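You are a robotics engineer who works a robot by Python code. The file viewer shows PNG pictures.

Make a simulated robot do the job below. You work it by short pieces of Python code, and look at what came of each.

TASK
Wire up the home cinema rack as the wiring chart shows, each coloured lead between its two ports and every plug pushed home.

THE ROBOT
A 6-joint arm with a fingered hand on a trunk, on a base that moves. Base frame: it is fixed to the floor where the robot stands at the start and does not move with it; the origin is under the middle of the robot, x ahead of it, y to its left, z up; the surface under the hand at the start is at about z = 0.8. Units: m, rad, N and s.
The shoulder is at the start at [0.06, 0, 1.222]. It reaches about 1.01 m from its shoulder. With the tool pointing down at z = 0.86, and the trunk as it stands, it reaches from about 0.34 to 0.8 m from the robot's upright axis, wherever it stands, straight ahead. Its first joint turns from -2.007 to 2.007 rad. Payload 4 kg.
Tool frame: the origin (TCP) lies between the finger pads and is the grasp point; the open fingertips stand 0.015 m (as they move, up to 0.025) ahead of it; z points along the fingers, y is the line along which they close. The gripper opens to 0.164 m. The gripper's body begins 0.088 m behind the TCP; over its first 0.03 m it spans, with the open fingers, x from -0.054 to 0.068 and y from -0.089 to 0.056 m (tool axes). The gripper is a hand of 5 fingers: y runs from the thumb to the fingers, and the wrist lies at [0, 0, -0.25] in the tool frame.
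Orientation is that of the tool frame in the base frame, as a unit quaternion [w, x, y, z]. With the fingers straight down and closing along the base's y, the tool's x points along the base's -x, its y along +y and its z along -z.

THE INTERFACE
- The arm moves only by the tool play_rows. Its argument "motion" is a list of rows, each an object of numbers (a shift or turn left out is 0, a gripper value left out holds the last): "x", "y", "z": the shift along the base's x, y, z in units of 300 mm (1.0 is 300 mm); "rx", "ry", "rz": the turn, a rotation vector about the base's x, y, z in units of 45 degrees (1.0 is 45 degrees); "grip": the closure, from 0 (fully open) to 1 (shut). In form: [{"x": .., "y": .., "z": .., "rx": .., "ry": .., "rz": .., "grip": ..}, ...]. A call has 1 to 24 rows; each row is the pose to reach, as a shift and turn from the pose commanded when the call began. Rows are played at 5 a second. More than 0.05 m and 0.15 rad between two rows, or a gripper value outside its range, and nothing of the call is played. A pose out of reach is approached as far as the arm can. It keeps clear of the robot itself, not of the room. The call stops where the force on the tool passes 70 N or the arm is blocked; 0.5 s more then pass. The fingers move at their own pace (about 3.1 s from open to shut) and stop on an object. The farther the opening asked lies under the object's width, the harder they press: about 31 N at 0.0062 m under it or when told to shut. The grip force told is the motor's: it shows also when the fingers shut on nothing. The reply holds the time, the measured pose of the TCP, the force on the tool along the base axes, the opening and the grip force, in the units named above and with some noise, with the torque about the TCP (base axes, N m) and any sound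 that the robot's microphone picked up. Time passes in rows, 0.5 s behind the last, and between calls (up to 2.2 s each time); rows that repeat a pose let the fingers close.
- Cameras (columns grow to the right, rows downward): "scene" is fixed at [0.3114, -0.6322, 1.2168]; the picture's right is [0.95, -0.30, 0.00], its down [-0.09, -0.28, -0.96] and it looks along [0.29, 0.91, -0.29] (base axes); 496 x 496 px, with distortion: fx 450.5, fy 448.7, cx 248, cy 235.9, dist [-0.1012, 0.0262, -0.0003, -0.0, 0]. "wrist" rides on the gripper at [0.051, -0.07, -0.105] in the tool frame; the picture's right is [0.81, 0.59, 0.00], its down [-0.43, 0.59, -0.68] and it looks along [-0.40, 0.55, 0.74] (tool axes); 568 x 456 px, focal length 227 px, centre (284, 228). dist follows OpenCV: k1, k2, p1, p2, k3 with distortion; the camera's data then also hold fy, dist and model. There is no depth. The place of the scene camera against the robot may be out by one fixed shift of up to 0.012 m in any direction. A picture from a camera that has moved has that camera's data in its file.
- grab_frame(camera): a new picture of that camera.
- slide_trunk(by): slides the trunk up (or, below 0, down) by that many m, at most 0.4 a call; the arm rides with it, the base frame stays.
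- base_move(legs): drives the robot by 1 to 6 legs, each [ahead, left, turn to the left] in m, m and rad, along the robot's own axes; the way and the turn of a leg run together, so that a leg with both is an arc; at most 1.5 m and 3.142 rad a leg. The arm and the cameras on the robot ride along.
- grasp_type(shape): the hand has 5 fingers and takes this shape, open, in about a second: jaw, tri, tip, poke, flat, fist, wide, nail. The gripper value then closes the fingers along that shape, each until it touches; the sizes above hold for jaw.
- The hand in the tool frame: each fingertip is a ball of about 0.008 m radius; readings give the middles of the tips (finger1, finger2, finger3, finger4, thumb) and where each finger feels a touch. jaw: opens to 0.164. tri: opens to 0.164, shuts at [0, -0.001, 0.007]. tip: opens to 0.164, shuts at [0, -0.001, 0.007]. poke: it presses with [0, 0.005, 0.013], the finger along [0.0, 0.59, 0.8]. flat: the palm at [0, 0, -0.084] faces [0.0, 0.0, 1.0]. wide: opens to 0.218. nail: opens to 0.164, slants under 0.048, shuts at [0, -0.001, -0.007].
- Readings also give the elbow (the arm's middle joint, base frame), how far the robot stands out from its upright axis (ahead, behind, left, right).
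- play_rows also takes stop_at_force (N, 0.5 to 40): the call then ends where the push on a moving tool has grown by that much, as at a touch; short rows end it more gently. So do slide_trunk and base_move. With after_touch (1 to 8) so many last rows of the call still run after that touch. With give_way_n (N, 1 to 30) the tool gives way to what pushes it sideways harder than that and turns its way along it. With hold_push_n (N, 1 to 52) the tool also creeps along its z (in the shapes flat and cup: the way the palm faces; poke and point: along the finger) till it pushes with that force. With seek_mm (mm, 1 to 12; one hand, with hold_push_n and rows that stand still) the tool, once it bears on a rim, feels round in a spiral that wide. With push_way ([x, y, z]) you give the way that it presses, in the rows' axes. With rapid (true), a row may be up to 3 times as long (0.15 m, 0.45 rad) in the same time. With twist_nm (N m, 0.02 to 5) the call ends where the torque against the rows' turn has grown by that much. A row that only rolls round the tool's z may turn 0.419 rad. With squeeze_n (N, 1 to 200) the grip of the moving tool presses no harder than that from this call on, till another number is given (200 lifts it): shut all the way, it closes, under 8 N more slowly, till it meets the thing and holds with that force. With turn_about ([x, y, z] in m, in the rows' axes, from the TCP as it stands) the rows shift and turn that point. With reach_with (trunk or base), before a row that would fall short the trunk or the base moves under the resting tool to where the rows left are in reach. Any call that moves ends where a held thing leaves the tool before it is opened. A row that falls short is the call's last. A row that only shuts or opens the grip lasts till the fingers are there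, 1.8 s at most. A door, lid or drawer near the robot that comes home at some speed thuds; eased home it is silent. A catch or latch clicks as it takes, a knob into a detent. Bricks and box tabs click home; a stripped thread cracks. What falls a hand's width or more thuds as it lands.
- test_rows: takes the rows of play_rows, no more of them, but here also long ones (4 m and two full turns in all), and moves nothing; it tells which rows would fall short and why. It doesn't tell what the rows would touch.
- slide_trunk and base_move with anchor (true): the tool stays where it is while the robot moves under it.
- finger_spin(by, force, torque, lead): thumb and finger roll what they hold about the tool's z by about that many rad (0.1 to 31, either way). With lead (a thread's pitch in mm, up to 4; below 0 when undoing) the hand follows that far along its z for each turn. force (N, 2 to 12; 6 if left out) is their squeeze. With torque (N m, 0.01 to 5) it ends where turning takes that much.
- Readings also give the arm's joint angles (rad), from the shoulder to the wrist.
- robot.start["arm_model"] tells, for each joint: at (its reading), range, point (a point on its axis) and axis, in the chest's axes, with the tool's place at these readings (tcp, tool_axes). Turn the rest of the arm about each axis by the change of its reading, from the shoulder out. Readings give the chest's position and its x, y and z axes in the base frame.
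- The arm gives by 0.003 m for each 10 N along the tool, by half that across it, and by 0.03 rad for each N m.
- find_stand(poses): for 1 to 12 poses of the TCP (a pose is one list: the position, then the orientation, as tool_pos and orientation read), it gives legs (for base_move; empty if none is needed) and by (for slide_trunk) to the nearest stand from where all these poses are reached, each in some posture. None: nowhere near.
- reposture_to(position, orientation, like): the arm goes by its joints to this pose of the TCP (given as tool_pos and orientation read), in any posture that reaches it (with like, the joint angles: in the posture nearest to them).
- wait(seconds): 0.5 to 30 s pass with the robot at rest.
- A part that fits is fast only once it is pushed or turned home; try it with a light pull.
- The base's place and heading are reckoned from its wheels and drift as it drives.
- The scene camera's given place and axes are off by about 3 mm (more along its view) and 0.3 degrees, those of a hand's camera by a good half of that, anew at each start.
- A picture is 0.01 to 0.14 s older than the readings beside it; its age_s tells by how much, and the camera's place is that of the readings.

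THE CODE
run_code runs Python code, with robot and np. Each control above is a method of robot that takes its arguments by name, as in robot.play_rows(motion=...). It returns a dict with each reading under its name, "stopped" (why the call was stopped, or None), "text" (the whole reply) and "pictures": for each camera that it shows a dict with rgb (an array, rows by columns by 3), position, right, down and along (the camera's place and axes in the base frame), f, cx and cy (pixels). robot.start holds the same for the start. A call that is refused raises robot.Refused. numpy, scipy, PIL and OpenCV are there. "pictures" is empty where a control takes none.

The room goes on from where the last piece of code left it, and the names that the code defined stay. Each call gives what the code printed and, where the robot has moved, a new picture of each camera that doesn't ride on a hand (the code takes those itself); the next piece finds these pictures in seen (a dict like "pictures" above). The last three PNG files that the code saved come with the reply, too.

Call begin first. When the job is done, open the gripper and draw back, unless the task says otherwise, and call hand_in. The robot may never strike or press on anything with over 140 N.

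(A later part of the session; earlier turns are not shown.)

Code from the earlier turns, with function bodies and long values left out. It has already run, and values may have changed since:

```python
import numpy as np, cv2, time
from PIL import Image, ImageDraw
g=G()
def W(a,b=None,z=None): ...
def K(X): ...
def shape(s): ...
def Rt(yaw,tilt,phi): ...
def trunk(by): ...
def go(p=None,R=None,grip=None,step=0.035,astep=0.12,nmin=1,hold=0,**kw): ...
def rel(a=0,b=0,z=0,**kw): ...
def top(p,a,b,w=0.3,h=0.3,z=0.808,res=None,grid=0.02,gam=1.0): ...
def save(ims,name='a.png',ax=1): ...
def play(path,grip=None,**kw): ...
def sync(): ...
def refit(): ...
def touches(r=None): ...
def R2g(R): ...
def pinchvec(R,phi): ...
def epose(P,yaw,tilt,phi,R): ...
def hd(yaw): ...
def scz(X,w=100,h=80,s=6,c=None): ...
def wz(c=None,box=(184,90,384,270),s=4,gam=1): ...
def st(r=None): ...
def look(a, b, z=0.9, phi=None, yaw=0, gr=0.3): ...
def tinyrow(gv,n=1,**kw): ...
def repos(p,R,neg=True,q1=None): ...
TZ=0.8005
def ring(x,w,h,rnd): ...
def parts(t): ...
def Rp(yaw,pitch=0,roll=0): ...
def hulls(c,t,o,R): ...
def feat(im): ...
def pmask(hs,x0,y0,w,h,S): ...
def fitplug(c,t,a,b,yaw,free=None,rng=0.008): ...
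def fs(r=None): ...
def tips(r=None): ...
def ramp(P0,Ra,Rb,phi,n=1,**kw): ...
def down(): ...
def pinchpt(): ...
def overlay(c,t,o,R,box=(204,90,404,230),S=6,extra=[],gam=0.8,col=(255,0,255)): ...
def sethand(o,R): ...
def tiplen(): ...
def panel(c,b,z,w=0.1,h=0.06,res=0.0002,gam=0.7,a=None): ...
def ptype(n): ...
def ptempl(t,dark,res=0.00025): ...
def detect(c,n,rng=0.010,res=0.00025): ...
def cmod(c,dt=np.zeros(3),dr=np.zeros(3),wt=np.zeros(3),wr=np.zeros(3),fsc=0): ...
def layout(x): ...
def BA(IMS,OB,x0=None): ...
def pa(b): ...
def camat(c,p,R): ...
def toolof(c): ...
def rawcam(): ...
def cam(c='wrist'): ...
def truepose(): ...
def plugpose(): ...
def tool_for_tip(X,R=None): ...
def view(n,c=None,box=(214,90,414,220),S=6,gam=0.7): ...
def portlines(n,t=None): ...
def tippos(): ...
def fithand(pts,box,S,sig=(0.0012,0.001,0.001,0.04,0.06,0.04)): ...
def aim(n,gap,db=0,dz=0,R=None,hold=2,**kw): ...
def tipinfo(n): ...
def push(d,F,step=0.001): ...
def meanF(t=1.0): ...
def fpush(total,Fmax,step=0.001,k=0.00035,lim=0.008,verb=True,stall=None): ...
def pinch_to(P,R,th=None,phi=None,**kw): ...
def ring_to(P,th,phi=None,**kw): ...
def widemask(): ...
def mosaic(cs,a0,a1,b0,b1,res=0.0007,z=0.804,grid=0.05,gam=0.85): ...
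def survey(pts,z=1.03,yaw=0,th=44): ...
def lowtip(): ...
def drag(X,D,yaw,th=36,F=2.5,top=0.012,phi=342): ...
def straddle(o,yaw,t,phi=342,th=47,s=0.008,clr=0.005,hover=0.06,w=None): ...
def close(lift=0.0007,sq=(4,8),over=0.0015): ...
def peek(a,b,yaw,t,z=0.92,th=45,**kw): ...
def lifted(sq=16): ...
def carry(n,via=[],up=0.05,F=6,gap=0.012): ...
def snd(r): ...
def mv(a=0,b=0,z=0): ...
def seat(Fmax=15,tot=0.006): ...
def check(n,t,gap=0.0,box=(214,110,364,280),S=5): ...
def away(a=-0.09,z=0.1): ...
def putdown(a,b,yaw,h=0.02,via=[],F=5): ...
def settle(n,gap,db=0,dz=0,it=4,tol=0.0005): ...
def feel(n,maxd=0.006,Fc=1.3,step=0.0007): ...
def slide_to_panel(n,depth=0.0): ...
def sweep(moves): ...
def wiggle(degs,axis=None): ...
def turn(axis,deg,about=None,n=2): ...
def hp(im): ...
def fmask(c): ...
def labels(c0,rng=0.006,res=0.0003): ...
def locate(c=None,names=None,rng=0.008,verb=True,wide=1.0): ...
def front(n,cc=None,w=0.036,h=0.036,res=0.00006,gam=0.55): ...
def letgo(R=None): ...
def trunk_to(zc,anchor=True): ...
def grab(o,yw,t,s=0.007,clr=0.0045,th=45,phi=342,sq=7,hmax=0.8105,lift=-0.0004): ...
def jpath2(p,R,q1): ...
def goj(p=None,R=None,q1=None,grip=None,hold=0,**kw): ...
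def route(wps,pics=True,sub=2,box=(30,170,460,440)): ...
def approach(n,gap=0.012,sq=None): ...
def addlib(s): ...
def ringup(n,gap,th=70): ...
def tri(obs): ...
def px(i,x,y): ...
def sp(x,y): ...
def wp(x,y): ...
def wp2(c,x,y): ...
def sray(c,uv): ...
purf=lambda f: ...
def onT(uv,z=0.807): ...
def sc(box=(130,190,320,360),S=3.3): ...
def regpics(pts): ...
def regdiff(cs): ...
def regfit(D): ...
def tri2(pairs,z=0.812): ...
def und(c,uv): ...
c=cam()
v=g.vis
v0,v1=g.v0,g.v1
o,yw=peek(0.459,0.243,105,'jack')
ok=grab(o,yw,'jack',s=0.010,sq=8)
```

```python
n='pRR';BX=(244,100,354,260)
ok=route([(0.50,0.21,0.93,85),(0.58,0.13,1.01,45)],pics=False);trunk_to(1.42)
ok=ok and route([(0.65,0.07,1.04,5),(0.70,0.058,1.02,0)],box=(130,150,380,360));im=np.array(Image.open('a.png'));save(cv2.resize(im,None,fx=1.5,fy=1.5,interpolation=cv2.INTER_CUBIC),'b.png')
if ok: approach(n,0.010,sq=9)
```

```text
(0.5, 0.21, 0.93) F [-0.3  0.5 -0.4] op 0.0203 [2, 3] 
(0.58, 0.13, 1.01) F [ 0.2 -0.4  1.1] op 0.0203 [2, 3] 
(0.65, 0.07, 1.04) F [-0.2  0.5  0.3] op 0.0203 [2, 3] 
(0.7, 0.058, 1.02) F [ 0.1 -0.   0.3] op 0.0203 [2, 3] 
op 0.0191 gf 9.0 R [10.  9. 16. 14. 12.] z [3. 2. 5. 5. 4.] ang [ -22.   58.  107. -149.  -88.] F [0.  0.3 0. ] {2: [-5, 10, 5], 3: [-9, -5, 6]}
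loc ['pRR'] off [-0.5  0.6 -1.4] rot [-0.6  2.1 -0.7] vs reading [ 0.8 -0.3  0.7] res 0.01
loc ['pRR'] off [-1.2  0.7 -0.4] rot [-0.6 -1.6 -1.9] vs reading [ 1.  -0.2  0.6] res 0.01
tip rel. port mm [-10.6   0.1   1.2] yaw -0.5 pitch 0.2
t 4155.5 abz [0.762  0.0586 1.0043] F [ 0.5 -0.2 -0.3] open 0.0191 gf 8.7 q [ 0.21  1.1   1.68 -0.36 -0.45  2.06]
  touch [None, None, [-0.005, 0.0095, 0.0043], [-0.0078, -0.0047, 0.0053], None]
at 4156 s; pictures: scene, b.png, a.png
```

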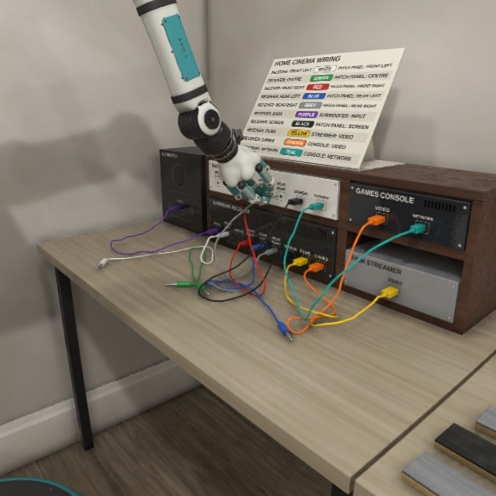

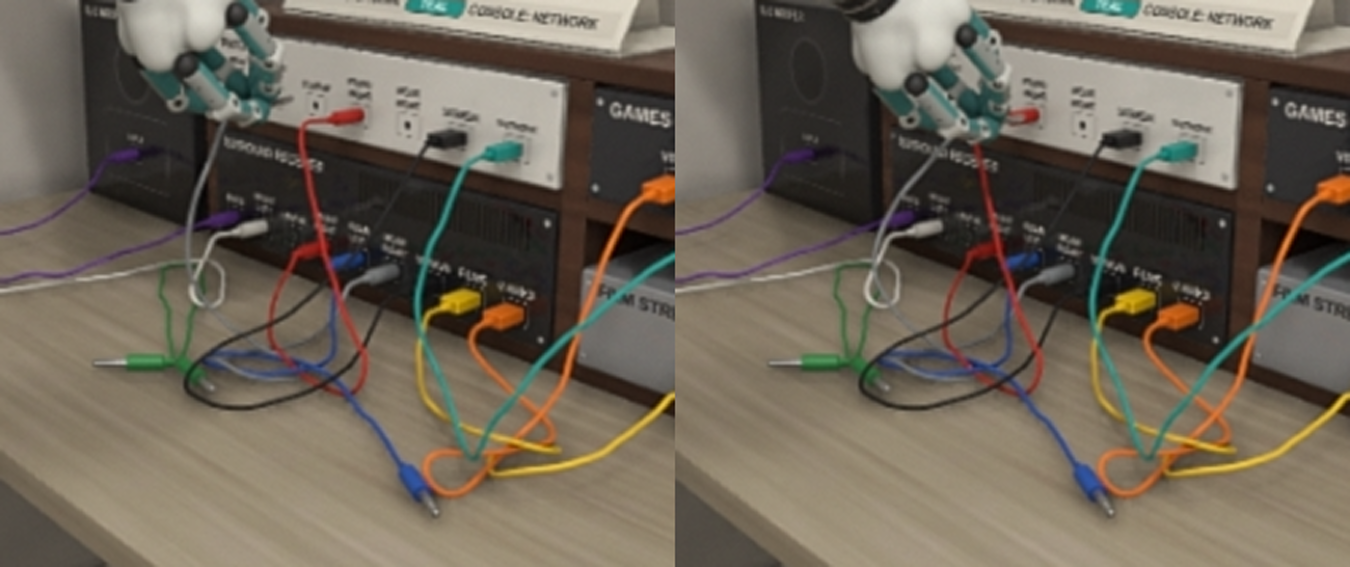

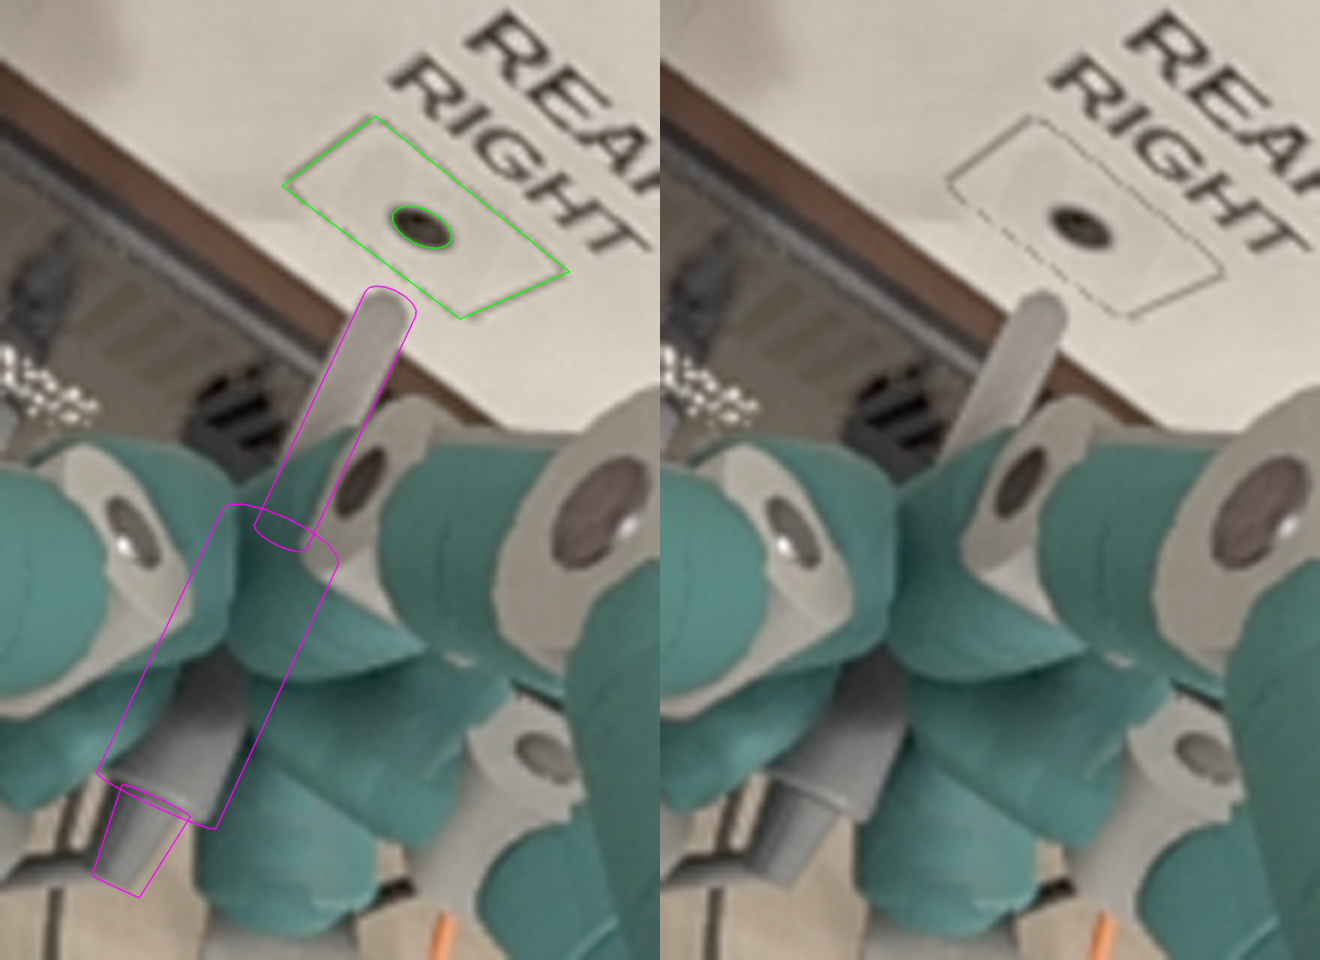

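```python
fithand([((.059,0,0),380,317),((-.010,0,0),108,878)],BX[:2],6,sig=(0.002,0.0015,0.0015,0.03,0.015,0.08))
settle(n,0.005,it=3);d,F=feel(n,maxd=0.007,step=0.001);save([view(n,g.c,BX,6),front(n)],'b.png');fs()
if d>0.005 and -F[0]<1.3: gap=inpart(n,0.018)
```

```text
shift mm [0.5 1.1 0.5] roll,down,left deg [-0.  -0.3 -0.5] res [-0.   0.1  0.1 -0. ]
tip rel. port mm [-3.5 -0.3 -0.7] yaw -0.5 pitch 0.0
2.5:-0.1/-0.2/-0.1 3.5:0.3/0.1/0.2 4.5:0.1/-0.5/0.1 5.5:-0.1/-0.0/0.1 6.5:-0.2/0.1/-0.0 7.5:0.0/0.1/-0.4
loc ['prr'] off [-0.8  1.2 -1.4] rot [-2.2  0.8 -4. ] vs reading [1.2 1.5 0.2] res 0.02
tip rel. port mm [ 7.5  0.2 -1.3] yaw -0.5 pitch -0.1
op 0.0191 gf 9.5 R [10.  9. 16. 14. 12.] z [3. 2. 5. 5. 4.] ang [ -22.   58.  107. -149.  -88.] F [-0.   0.1 -0.4] {2: [-5, 11, 5], 3: [-9, -5, 4]}
1:0.2/-0.4/0.3 3:0.5/-0.2/-0.1 4:1.4/0.2/-0.0 6:2.4/-0.2/-0.3 7:3.6/0.0/-0.0 8:4.8/-0.7/0.4 10:3.3/0.0/0.0 11:2.7/-0.0/-0.1 13:4.5/-0.5/0.4 14:5.9/-0.2/0.6 15:6.4/-0.6/0.4 17:8.7/0.2/0.3 lat [-0.7  0.5]
no ports seen
tip rel. port mm [24.3 -0.5 -0.7] yaw -0.5 pitch -0.1
op 0.019 gf 8.9 R [10.  9. 16. 14. 12.] z [3. 2. 5. 5. 4.] ang [ -22.   58.  107. -149.  -88.] F [-8.7  0.2  0.3] {2: [-7, 10, 5], 3: [-10, -4, 5]}
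gap 0.0072
op 0.0362 gf 0.1 R [27. 26. 26. 26. 27.] z [8. 7. 7. 7. 7.] ang [ -19.   54.  128. -163.  -91.] F [ 0.1  0.1 -0.4] {}
loc ['prr'] off [-0.2  1.1 -1.9] rot [-2.   1.  -4.6] vs reading [0.7 0.1 0.4] res 0.01
at 4194 s; pictures: scene, b.png, a.png
```

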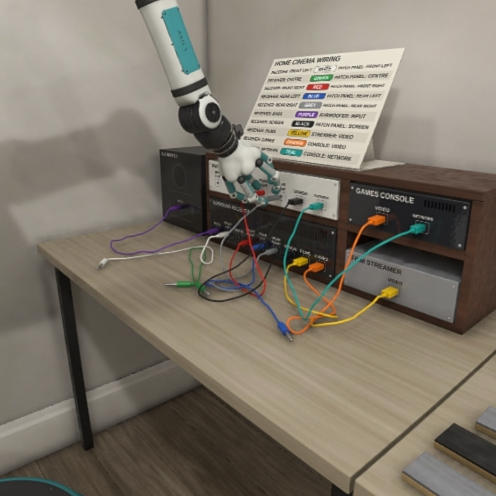

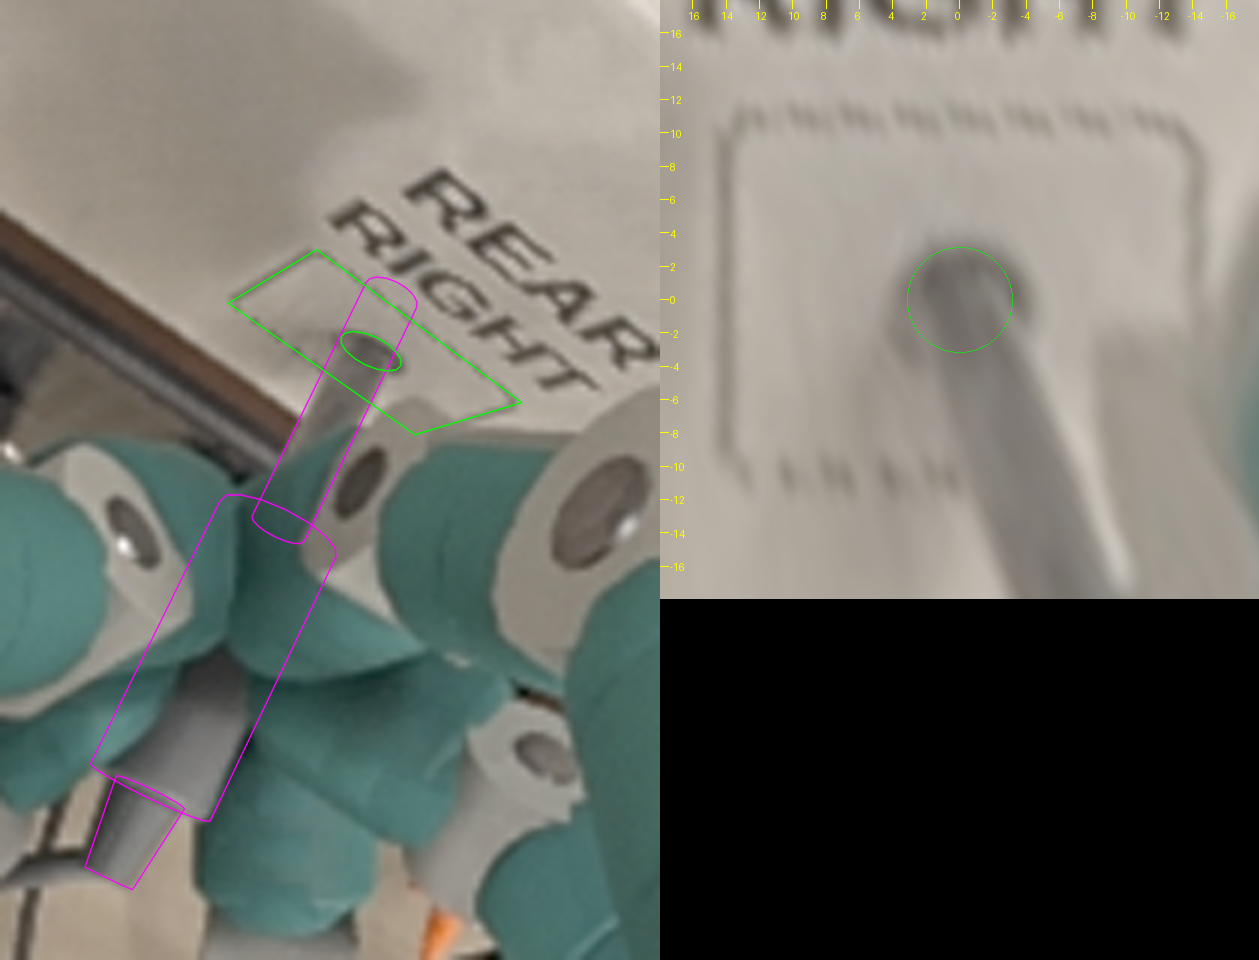

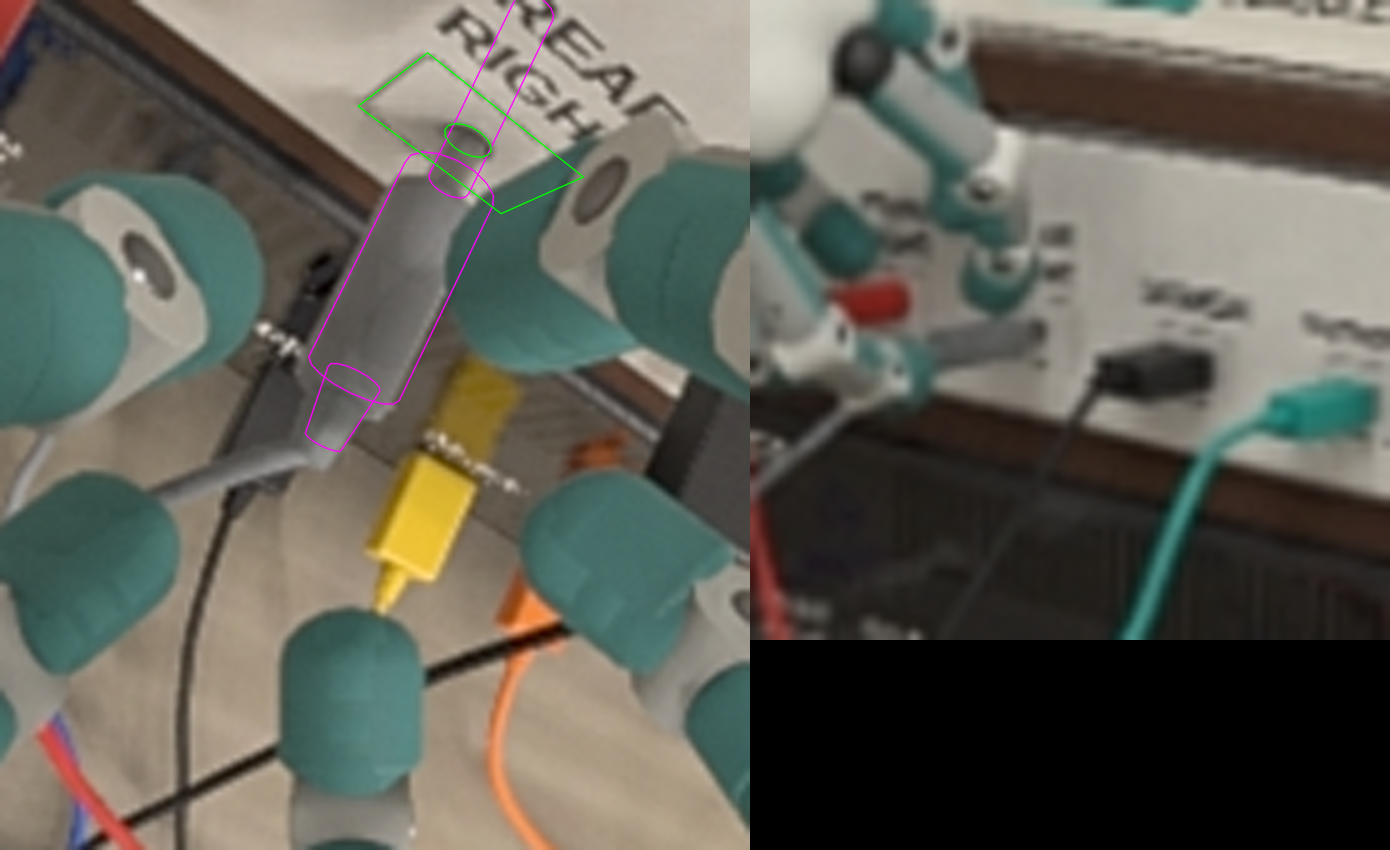

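```python
ringup(n,0.0105);print(home(n,'jack',tot=0.028,step=0.0014,lim=0.0035,k=0.0002))
```

```text
op 0.0167 gf 0.2 R [17. 16. 16. 16. 16.] z [6. 6. 6. 6. 6.] ang [ -16.   52.  125. -160.  -89.] F [-0.1  0.1 -0.1] {}
op 0.0 gf 2.9 R [ 8. 10.  9. 10.  8.] z [10. 10. 10. 10.  7.] ang [ -10.   56.  119. -167.  -87.] F [-1.9  0.5  1.2] {0: [5, -1, 13], 1: [4, 2, 11], 2: [-1, 2, 12], 3: [-3, -1, 11], 4: [1, -4, 10]}
1:7.8/0.7/4.0 2:7.6/0.6/4.2 2:8.7/-0.4/3.0 3:9.5/0.5/1.2 4:10.5/0.1/1.1 5:12.0/-0.4/1.2 7:11.0/-0.6/2.3 7:9.3/0.2/0.7 9:9.2/-0.0/1.0 10:9.3/0.2/0.9 11:8.9/0.1/0.5 13:9.2/-0.0/0.7snap lat [0.1 3.5]
1:9.3/-0.1/1.0 2:11.2/0.6/1.1 3:12.3/0.2/1.1 4:14.7/-0.3/1.8 5:15.7/-0.1/1.4 6:16.9/0.0/2.4 6:19.6/-0.6/2.4 lat [0.1 0.9]
op 0.0 gf 2.8 R [ 8.  8. 10.  9.  8.] z [10.  9. 10. 11.  7.] ang [ -16.   62.  130. -160.  -86.] F [-19.6  -0.6   2.4] {0: [5, -3, 15], 1: [3, 3, 11], 2: [-3, 3, 12], 3: [-4, -1, 13]}
loc ['rC', 'pC', 'prr'] off [-0.5  1.6 -1. ] rot [-3.5  1.8 -2.4] vs reading [1.5 0.2 0.6] res 0.12
True
at 4230 s; pictures: scene, a.png
```

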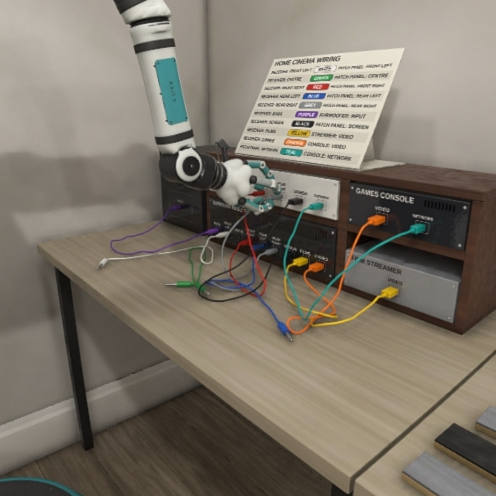

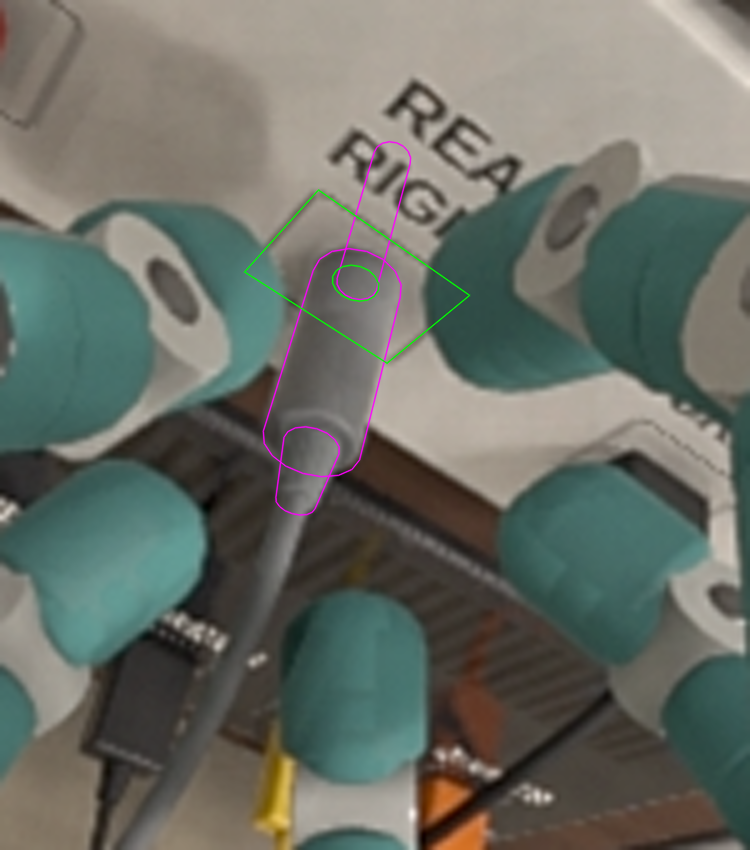

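```python
rel(a=-0.03,z=0.03,step=0.01,stop_at_force=4);go(W(0.60,0.06,1.11),Rt(0,45,342),stop_at_force=5);trunk_to(1.36,anchor=False)
cs=survey([(0.54,-0.08),(0.55,0.06),(0.56,0.2),(0.62,0.3)],z=1.05);g.cs=cs
save(mosaic(cs,0.42,0.84,-0.26,0.44,res=0.0004),'a.png');s_=cam('scene');save(wz(s_,(140,170,320,320),7,0.8),'b.png')
```

```text
at 4249 s; pictures: scene, a.png, b.png
```

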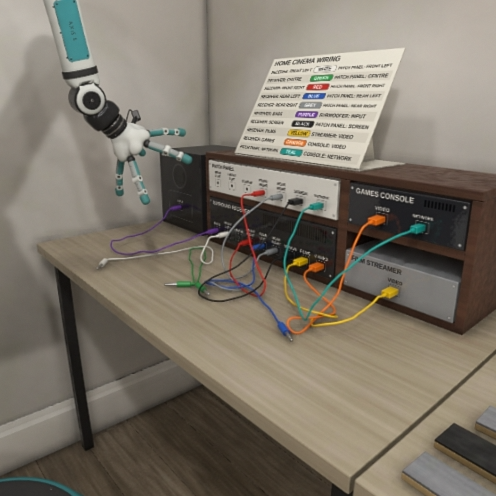

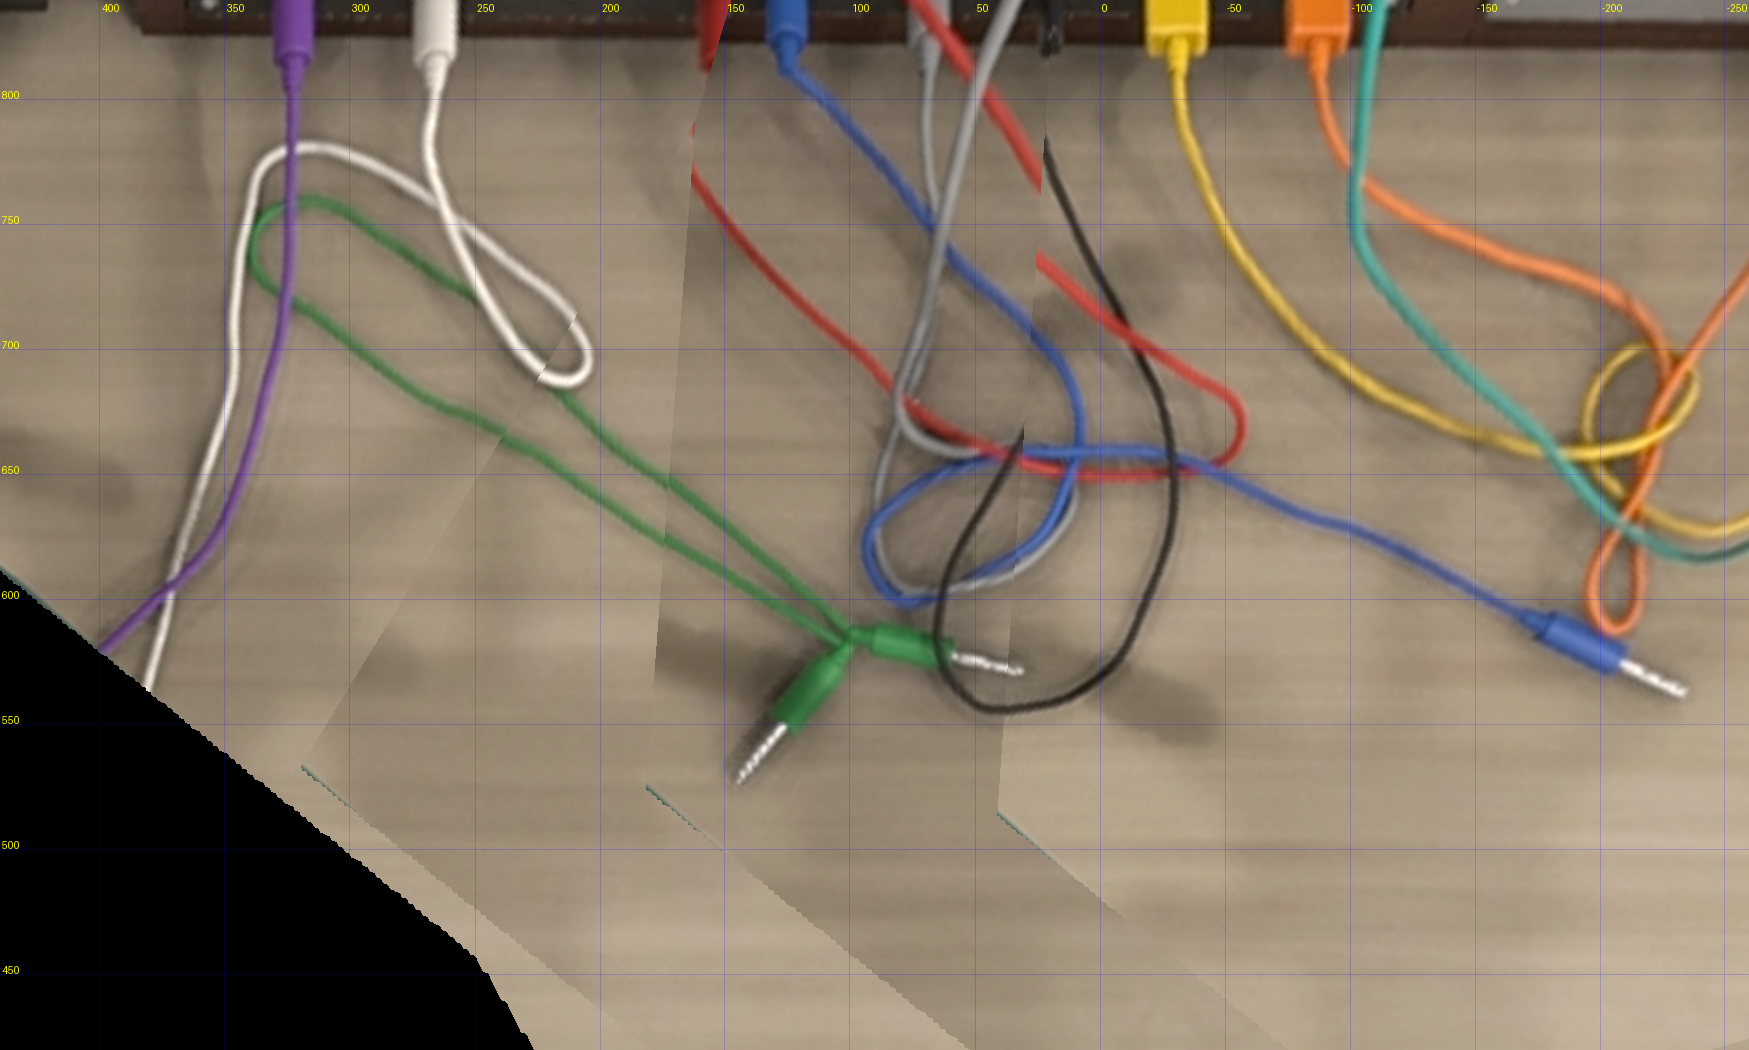

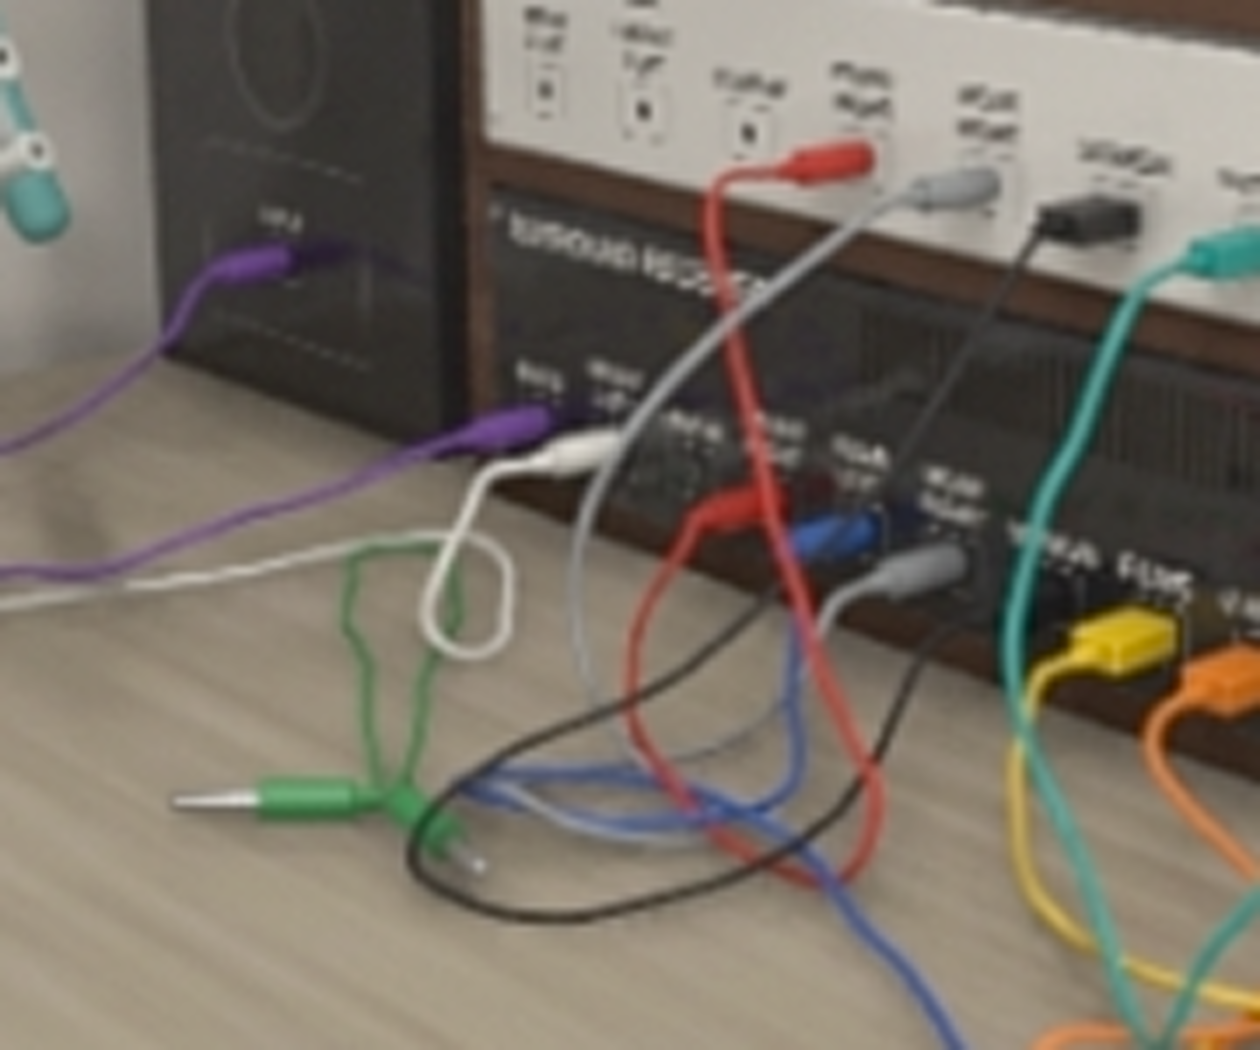

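```python
shape('jaw');goj(W(0.54,0.16,1.0),Rt(-30,45,342),grip=0.45,squeeze_n=200);goj(W(0.555,0.125,0.92),Rt(-37,45,342),hold=3);c=cam();g.c=c
o2,y2=fitplug(c,'jack',0.561,0.118,143);v=g.vis;o1,y1=fitplug(c,'jack',0.582,0.076,-102);save([v,g.vis,wz(c,(120,100,420,400),3)],'a.png');st()
```

```text
fit jack rear [0.576  0.1053 0.8075] yaw 141.0 q 0.87 {}
fit jack rear [0.5854 0.0967 0.8075] yaw -100.5 q 0.82 {}
t 4252.6 abz [0.5542 0.1246 0.9206] F [-0.2 -0.3 -0.1] open 0.09 gf 0.1 q [-0.18  1.04  2.17  0.78 -0.83  1.95]
at 4253 s; pictures: scene, a.png
```

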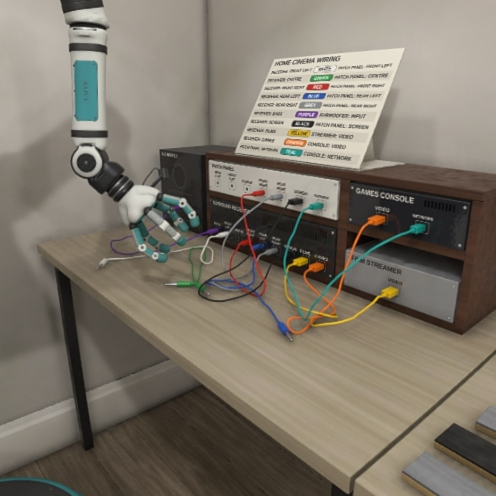

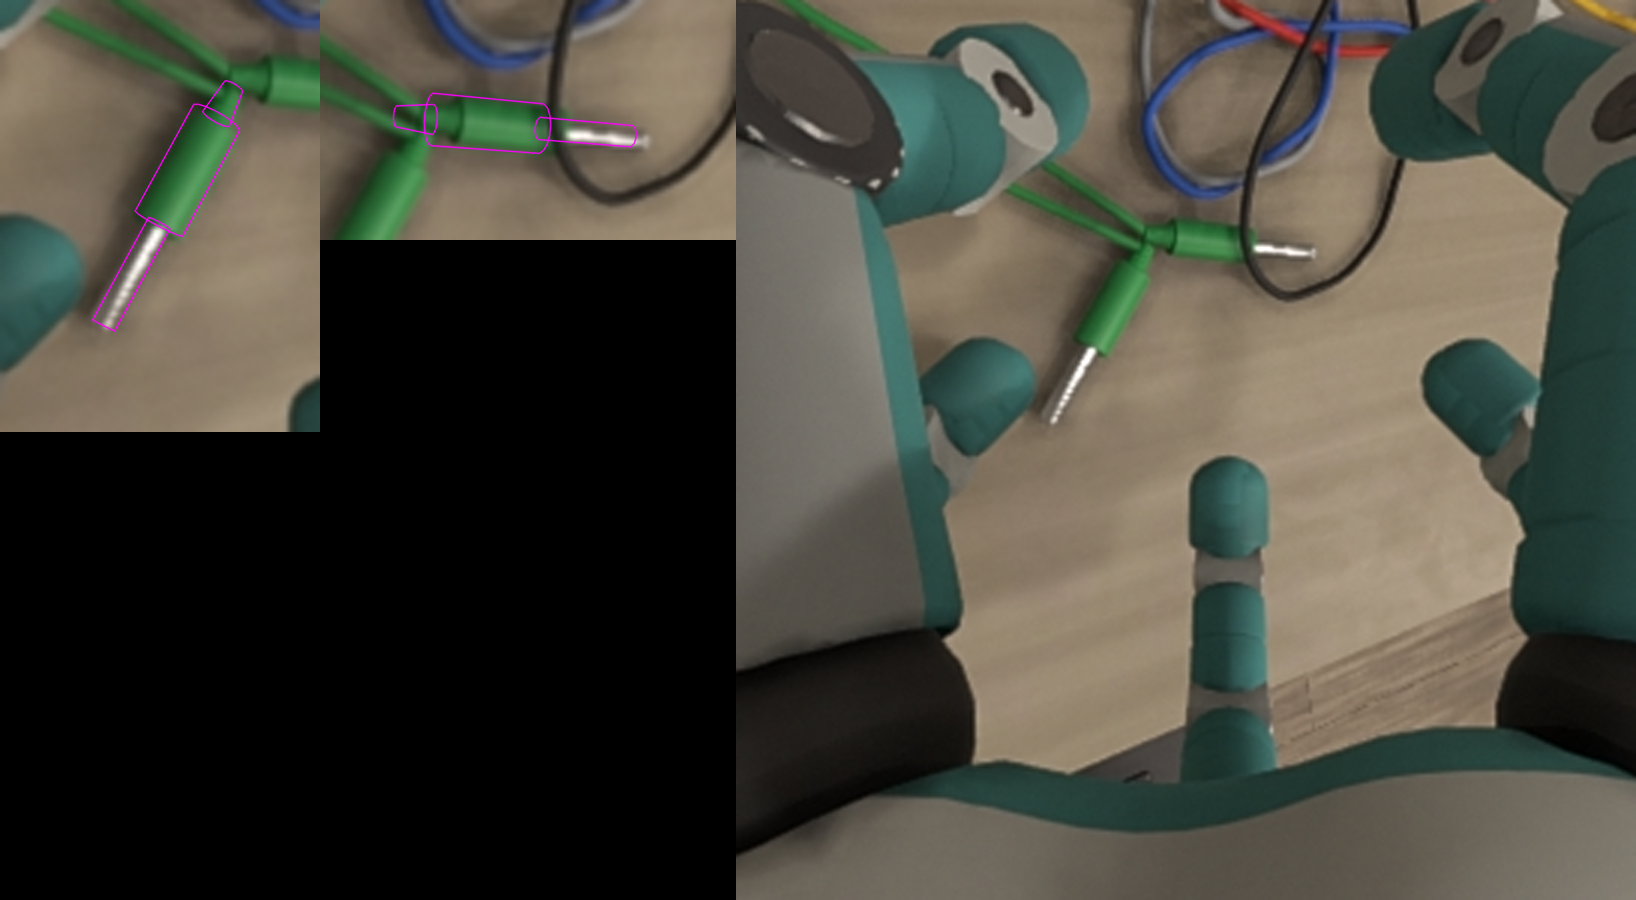

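```python
print(pinslide(o2+0.032*hd(y2),y2-180,'jack',[(0.53,0.16,-25),(0.497,0.21,0),(0.478,0.235,20)],s=0.013,w=0.014));v0,v1=g.v0,g.v1
goj(W(0.56,0.18,0.96),Rt(-30,45,342),grip=0.3,hold=2,squeeze_n=200);c=cam();g.c=c;save([v0,v1,top(c,0.56,0.17,0.24,0.26,res=0.0004)],'a.png');st()
```

```text
STOP: stopped in row 14: the force on the tool changed by as much as was asked; the commanded pose now lies on the row's line, as far along as the tool got
pinch height 0.8090
op 0.0491 gf 0.2 R [32. 32. 31. 32. 32.] z [6. 6. 6. 7. 6.] ang [ -19.   54.  125. -162.  -90.] F [-0.8 -0.3  0.3] {3: [-37, -8, 12]}
op 0.0352 gf 1.9 R [22. 24. 23. 22. 24.] z [5. 6. 6. 6. 6.] ang [ -18.   54.  123. -161.  -91.] F [-0.4 -0.2  0.4] {2: [-16, 12, 6], 3: [-20, 1, 6]}
op 0.0291 gf 0.0 R [23. 22. 23. 22. 23.] z [6. 6. 7. 8. 7.] ang [ -19.   53.  128. -162.  -91.] F [-0.2 -0.   0.4] {2: [-16, 12, 8], 3: [-20, 0, 8]}
True
t 4273.2 abz [0.5599 0.1797 0.9597] F [-0.1 -0.2  0. ] open 0.1135 gf 0.1 q [-0.3   0.92  2.24  0.8  -0.8   1.9 ]
at 4273 s; pictures: scene, a.png
```

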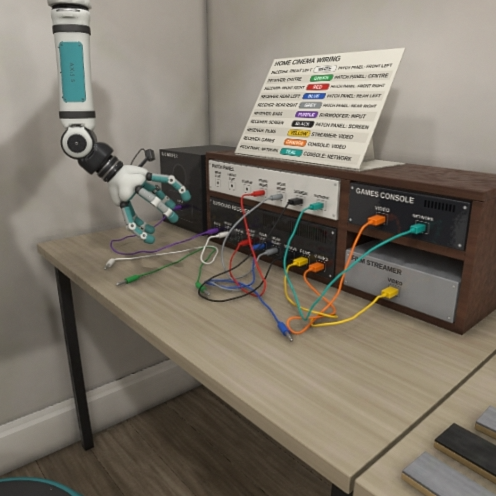

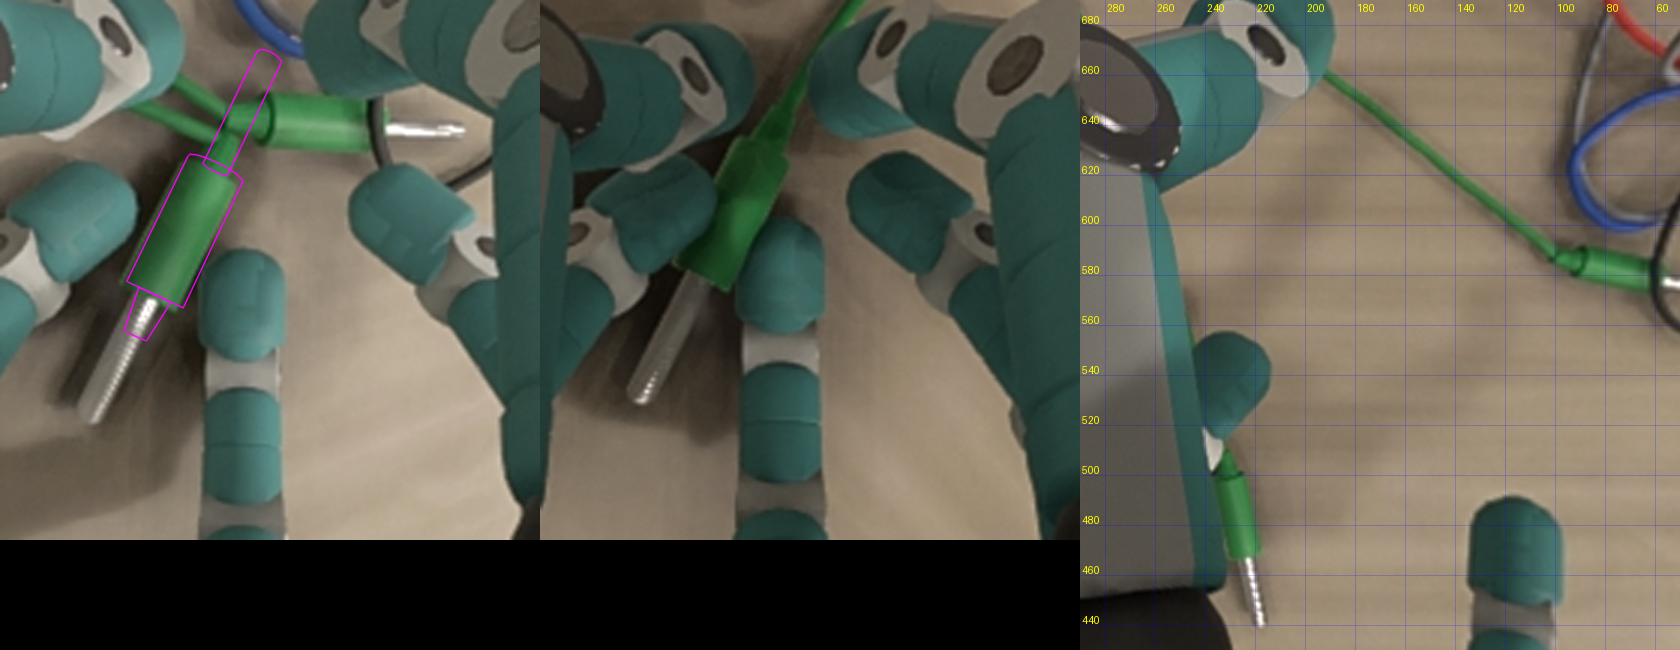

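```python
shape('poke');Rv=Rt(-70,28,342);v=tips()[4];print(v,[(K(Rv@(t-v))*1e3).round() for t in tips()[:4]])
P=W(0.6025,0.1005,TZ+0.0085);p=P-Rv@v
goj(p+[0,0,0.09],Rv);go(p+[0,0,0.04],hold=3);go(p+[0,0,0.03],hold=2);refit();go(p+[0,0,0.015],Rv,hold=1)
r=go(p-[0,0,0.005],step=0.0015,stop_at_force=1.8);g.R=Rv;g.p=np.array([p[0],p[1],g.p[2]]);print((g.p+Rv@v)[2]);rel(z=0.0012,hold=2);v0=wz(None,(184,130,384,330),3)
rel(a=-0.025,b=-0.002,step=0.005);print(K(g.last['force']));rel(a=-0.025,b=0.0,step=0.005,hold=2);print(K(g.last['force']));v1=wz(None,(184,130,384,330),3)
rel(a=0.004,z=0.004,step=0.004);rel(z=0.06,step=0.015);shape('jaw');goj(W(0.55,0.09,0.93),Rt(-70,45,342),grip=0.3,hold=3,squeeze_n=200);c=cam();g.c=c;save([v0,v1,top(c,0.56,0.09,0.16,0.16,res=0.00027)],'a.png')
```

```text
[-0.0004  0.0022  0.0064] [array([ 3., -5., 44.]), array([-23.,   0.,  36.]), array([-24.,  28.,  23.]), array([ 3., 36., 22.])]
STOP: stopped in row 12: the force on the tool changed by as much as was asked; the commanded pose now lies on the row's line, as far along as the tool got
0.8095513734892932
[ 0.1318  0.0512 -0.2   ]
[0.9849 0.0032 1.8   ]
at 4291 s; pictures: scene, a.png
```

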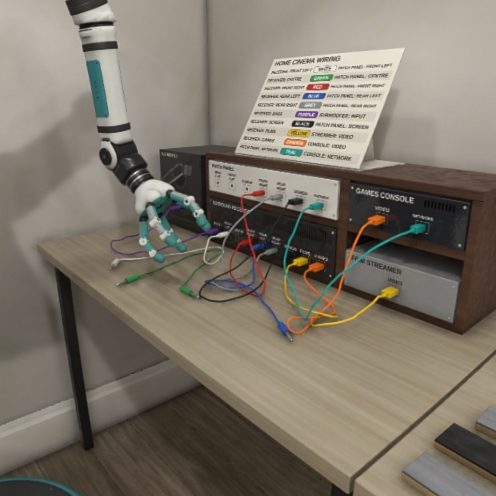

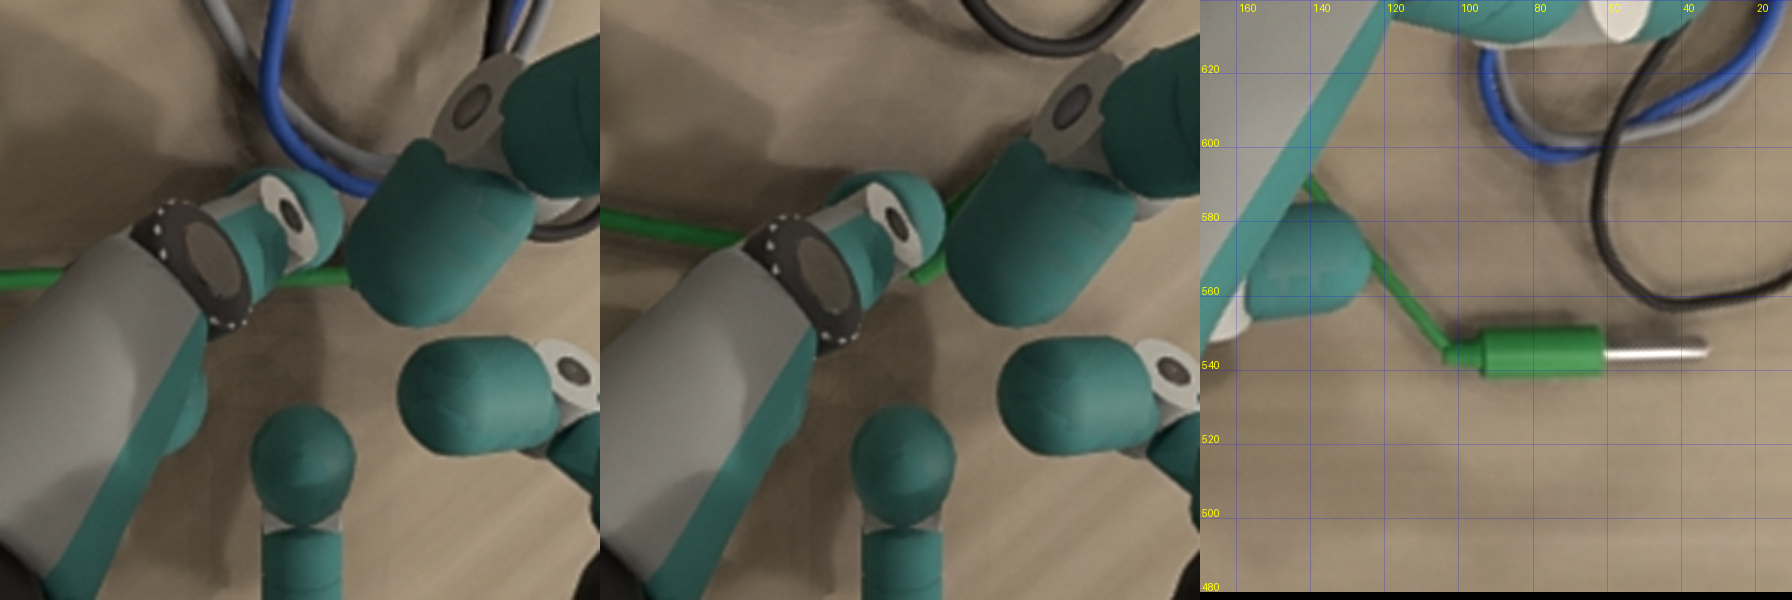

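```python
o,yw=peek(0.545,0.078,-89,'jack',z=0.93);v=g.vis;ok=grab(o,yw,'jack',s=0.010,sq=8);print(ok);save([v,g.v0,g.v1],'a.png');st()
```

```text
fit jack rear [0.5456 0.0936 0.8075] yaw -89.7 q 0.87 {}
STOP: stopped in row 13: the force on the tool changed by as much as was asked; the commanded pose now lies on the row's line, as far along as the tool got
pinch height 0.8085
op 0.0503 gf 0.0 R [34. 33. 34. 33. 33.] z [8. 7. 6. 6. 6.] ang [ -17.   54.  124. -162.  -90.] F [-0.1  0.   0. ] {}
op 0.0328 gf 1.8 R [23. 22. 23. 22. 21.] z [5. 5. 5. 5. 7.] ang [ -18.   51.  124. -161.  -90.] F [-0.3 -0.5  0.7] {2: [-17, 13, 7], 3: [-19, 0, 6]}
op 0.0248 gf 2.0 R [18. 17. 20. 20. 18.] z [6. 5. 6. 6. 7.] ang [ -16.   54.  120. -157.  -88.] F [ 0.1 -0.  -0.1] {2: [-13, 11, 7], 3: [-18, -2, 7]}
op 0.0239 gf 4.4 R [15. 15. 19. 18. 17.] z [4. 5. 6. 5. 5.] ang [ -19.   54.  118. -154.  -89.] F [ 0.1 -0.2 -0.3] {2: [-11, 11, 7], 3: [-15, -2, 6]}
op 0.0156 gf 8.1 R [11.  8. 16. 15. 11.] z [2. 3. 6. 6. 4.] ang [ -23.   58.  106. -146.  -89.] F [-0.6  0.1  0.3] {2: [-6, 10, 5], 3: [-10, -5, 6]}
True
t 4317.2 abz [0.5445 0.0774 0.8551] F [-0.6  0.1  0.3] open 0.0156 gf 8.1 q [-0.18  1.29  1.66  1.92 -0.84  1.63]
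  touch [None, None, [-0.0065, 0.0102, 0.0054], [-0.0103, -0.0046, 0.0055], None]
at 4317 s; pictures: scene, a.png
```

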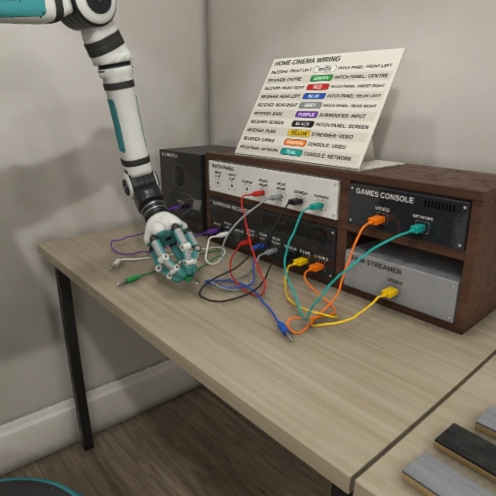

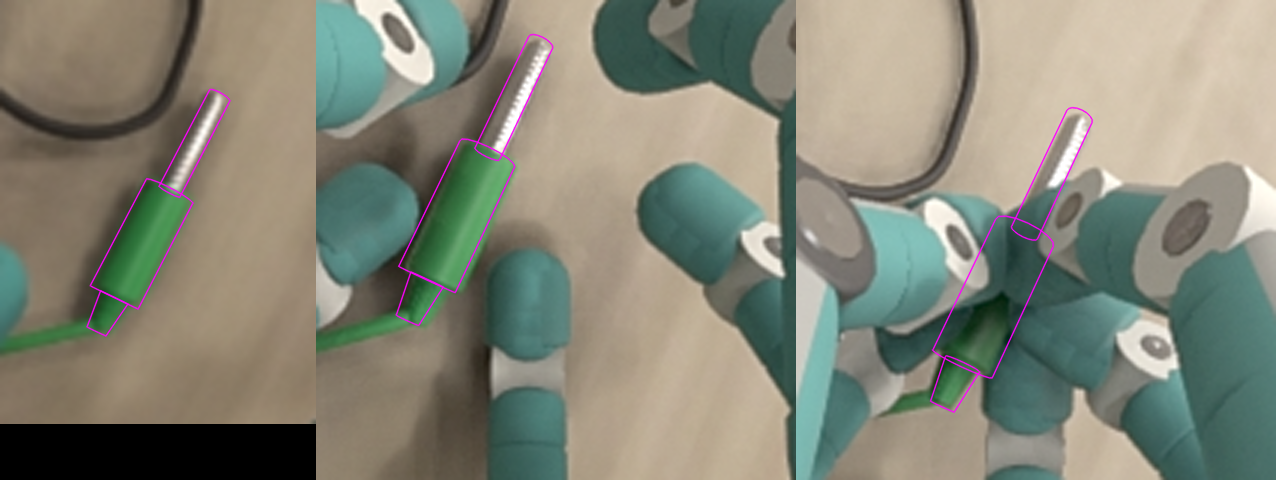

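```python
n='rC';BX=(244,100,354,260)
ok=route([(0.54,0.11,0.90,-80),(0.58,0.20,0.93,-35),(0.67,0.226,0.92,0)],box=(90,170,300,330));im=np.array(Image.open('a.png'));save(cv2.resize(im,None,fx=1.5,fy=1.5,interpolation=cv2.INTER_CUBIC),'b.png')
if ok: approach(n,0.010);fs()
```

```text
(0.54, 0.11, 0.9) F [0.  0.3 0.5] op 0.0156 [2, 3] 
(0.58, 0.2, 0.93) F [ 0.3 -0.3  0. ] op 0.0156 [2, 3] 
(0.67, 0.226, 0.92) F [-0.2  0.4  0.1] op 0.0156 [2, 3] 
loc ['rC'] off [-2.4  2.3 -0.9] rot [-1.3  8.1 -0.8] vs reading [0.2 0.2 0.1] res 0.00
loc ['rC'] off [-1.9  2.2 -0.1] rot [-1.2  6.  -0.6] vs reading [1.1 0.7 0.4] res 0.01
tip rel. port mm [-9.5 -0.1  0.9] yaw -0.4 pitch 0.1
t 4334.4 abz [0.7631 0.2245 0.8618] F [ 0.   0.4 -0.4] open 0.0156 gf 8.2 q [-0.12  1.31  1.54  0.17 -0.5   1.82]
  touch [None, None, [-0.0059, 0.0097, 0.0062], [-0.0103, -0.0052, 0.0053], None]
op 0.0156 gf 8.2 R [11.  8. 16. 15. 11.] z [2. 3. 6. 6. 4.] ang [ -23.   58.  106. -146.  -89.] F [ 0.   0.4 -0.4] {2: [-6, 10, 6], 3: [-10, -5, 5]}
at 4335 s; pictures: scene, b.png, a.png
```

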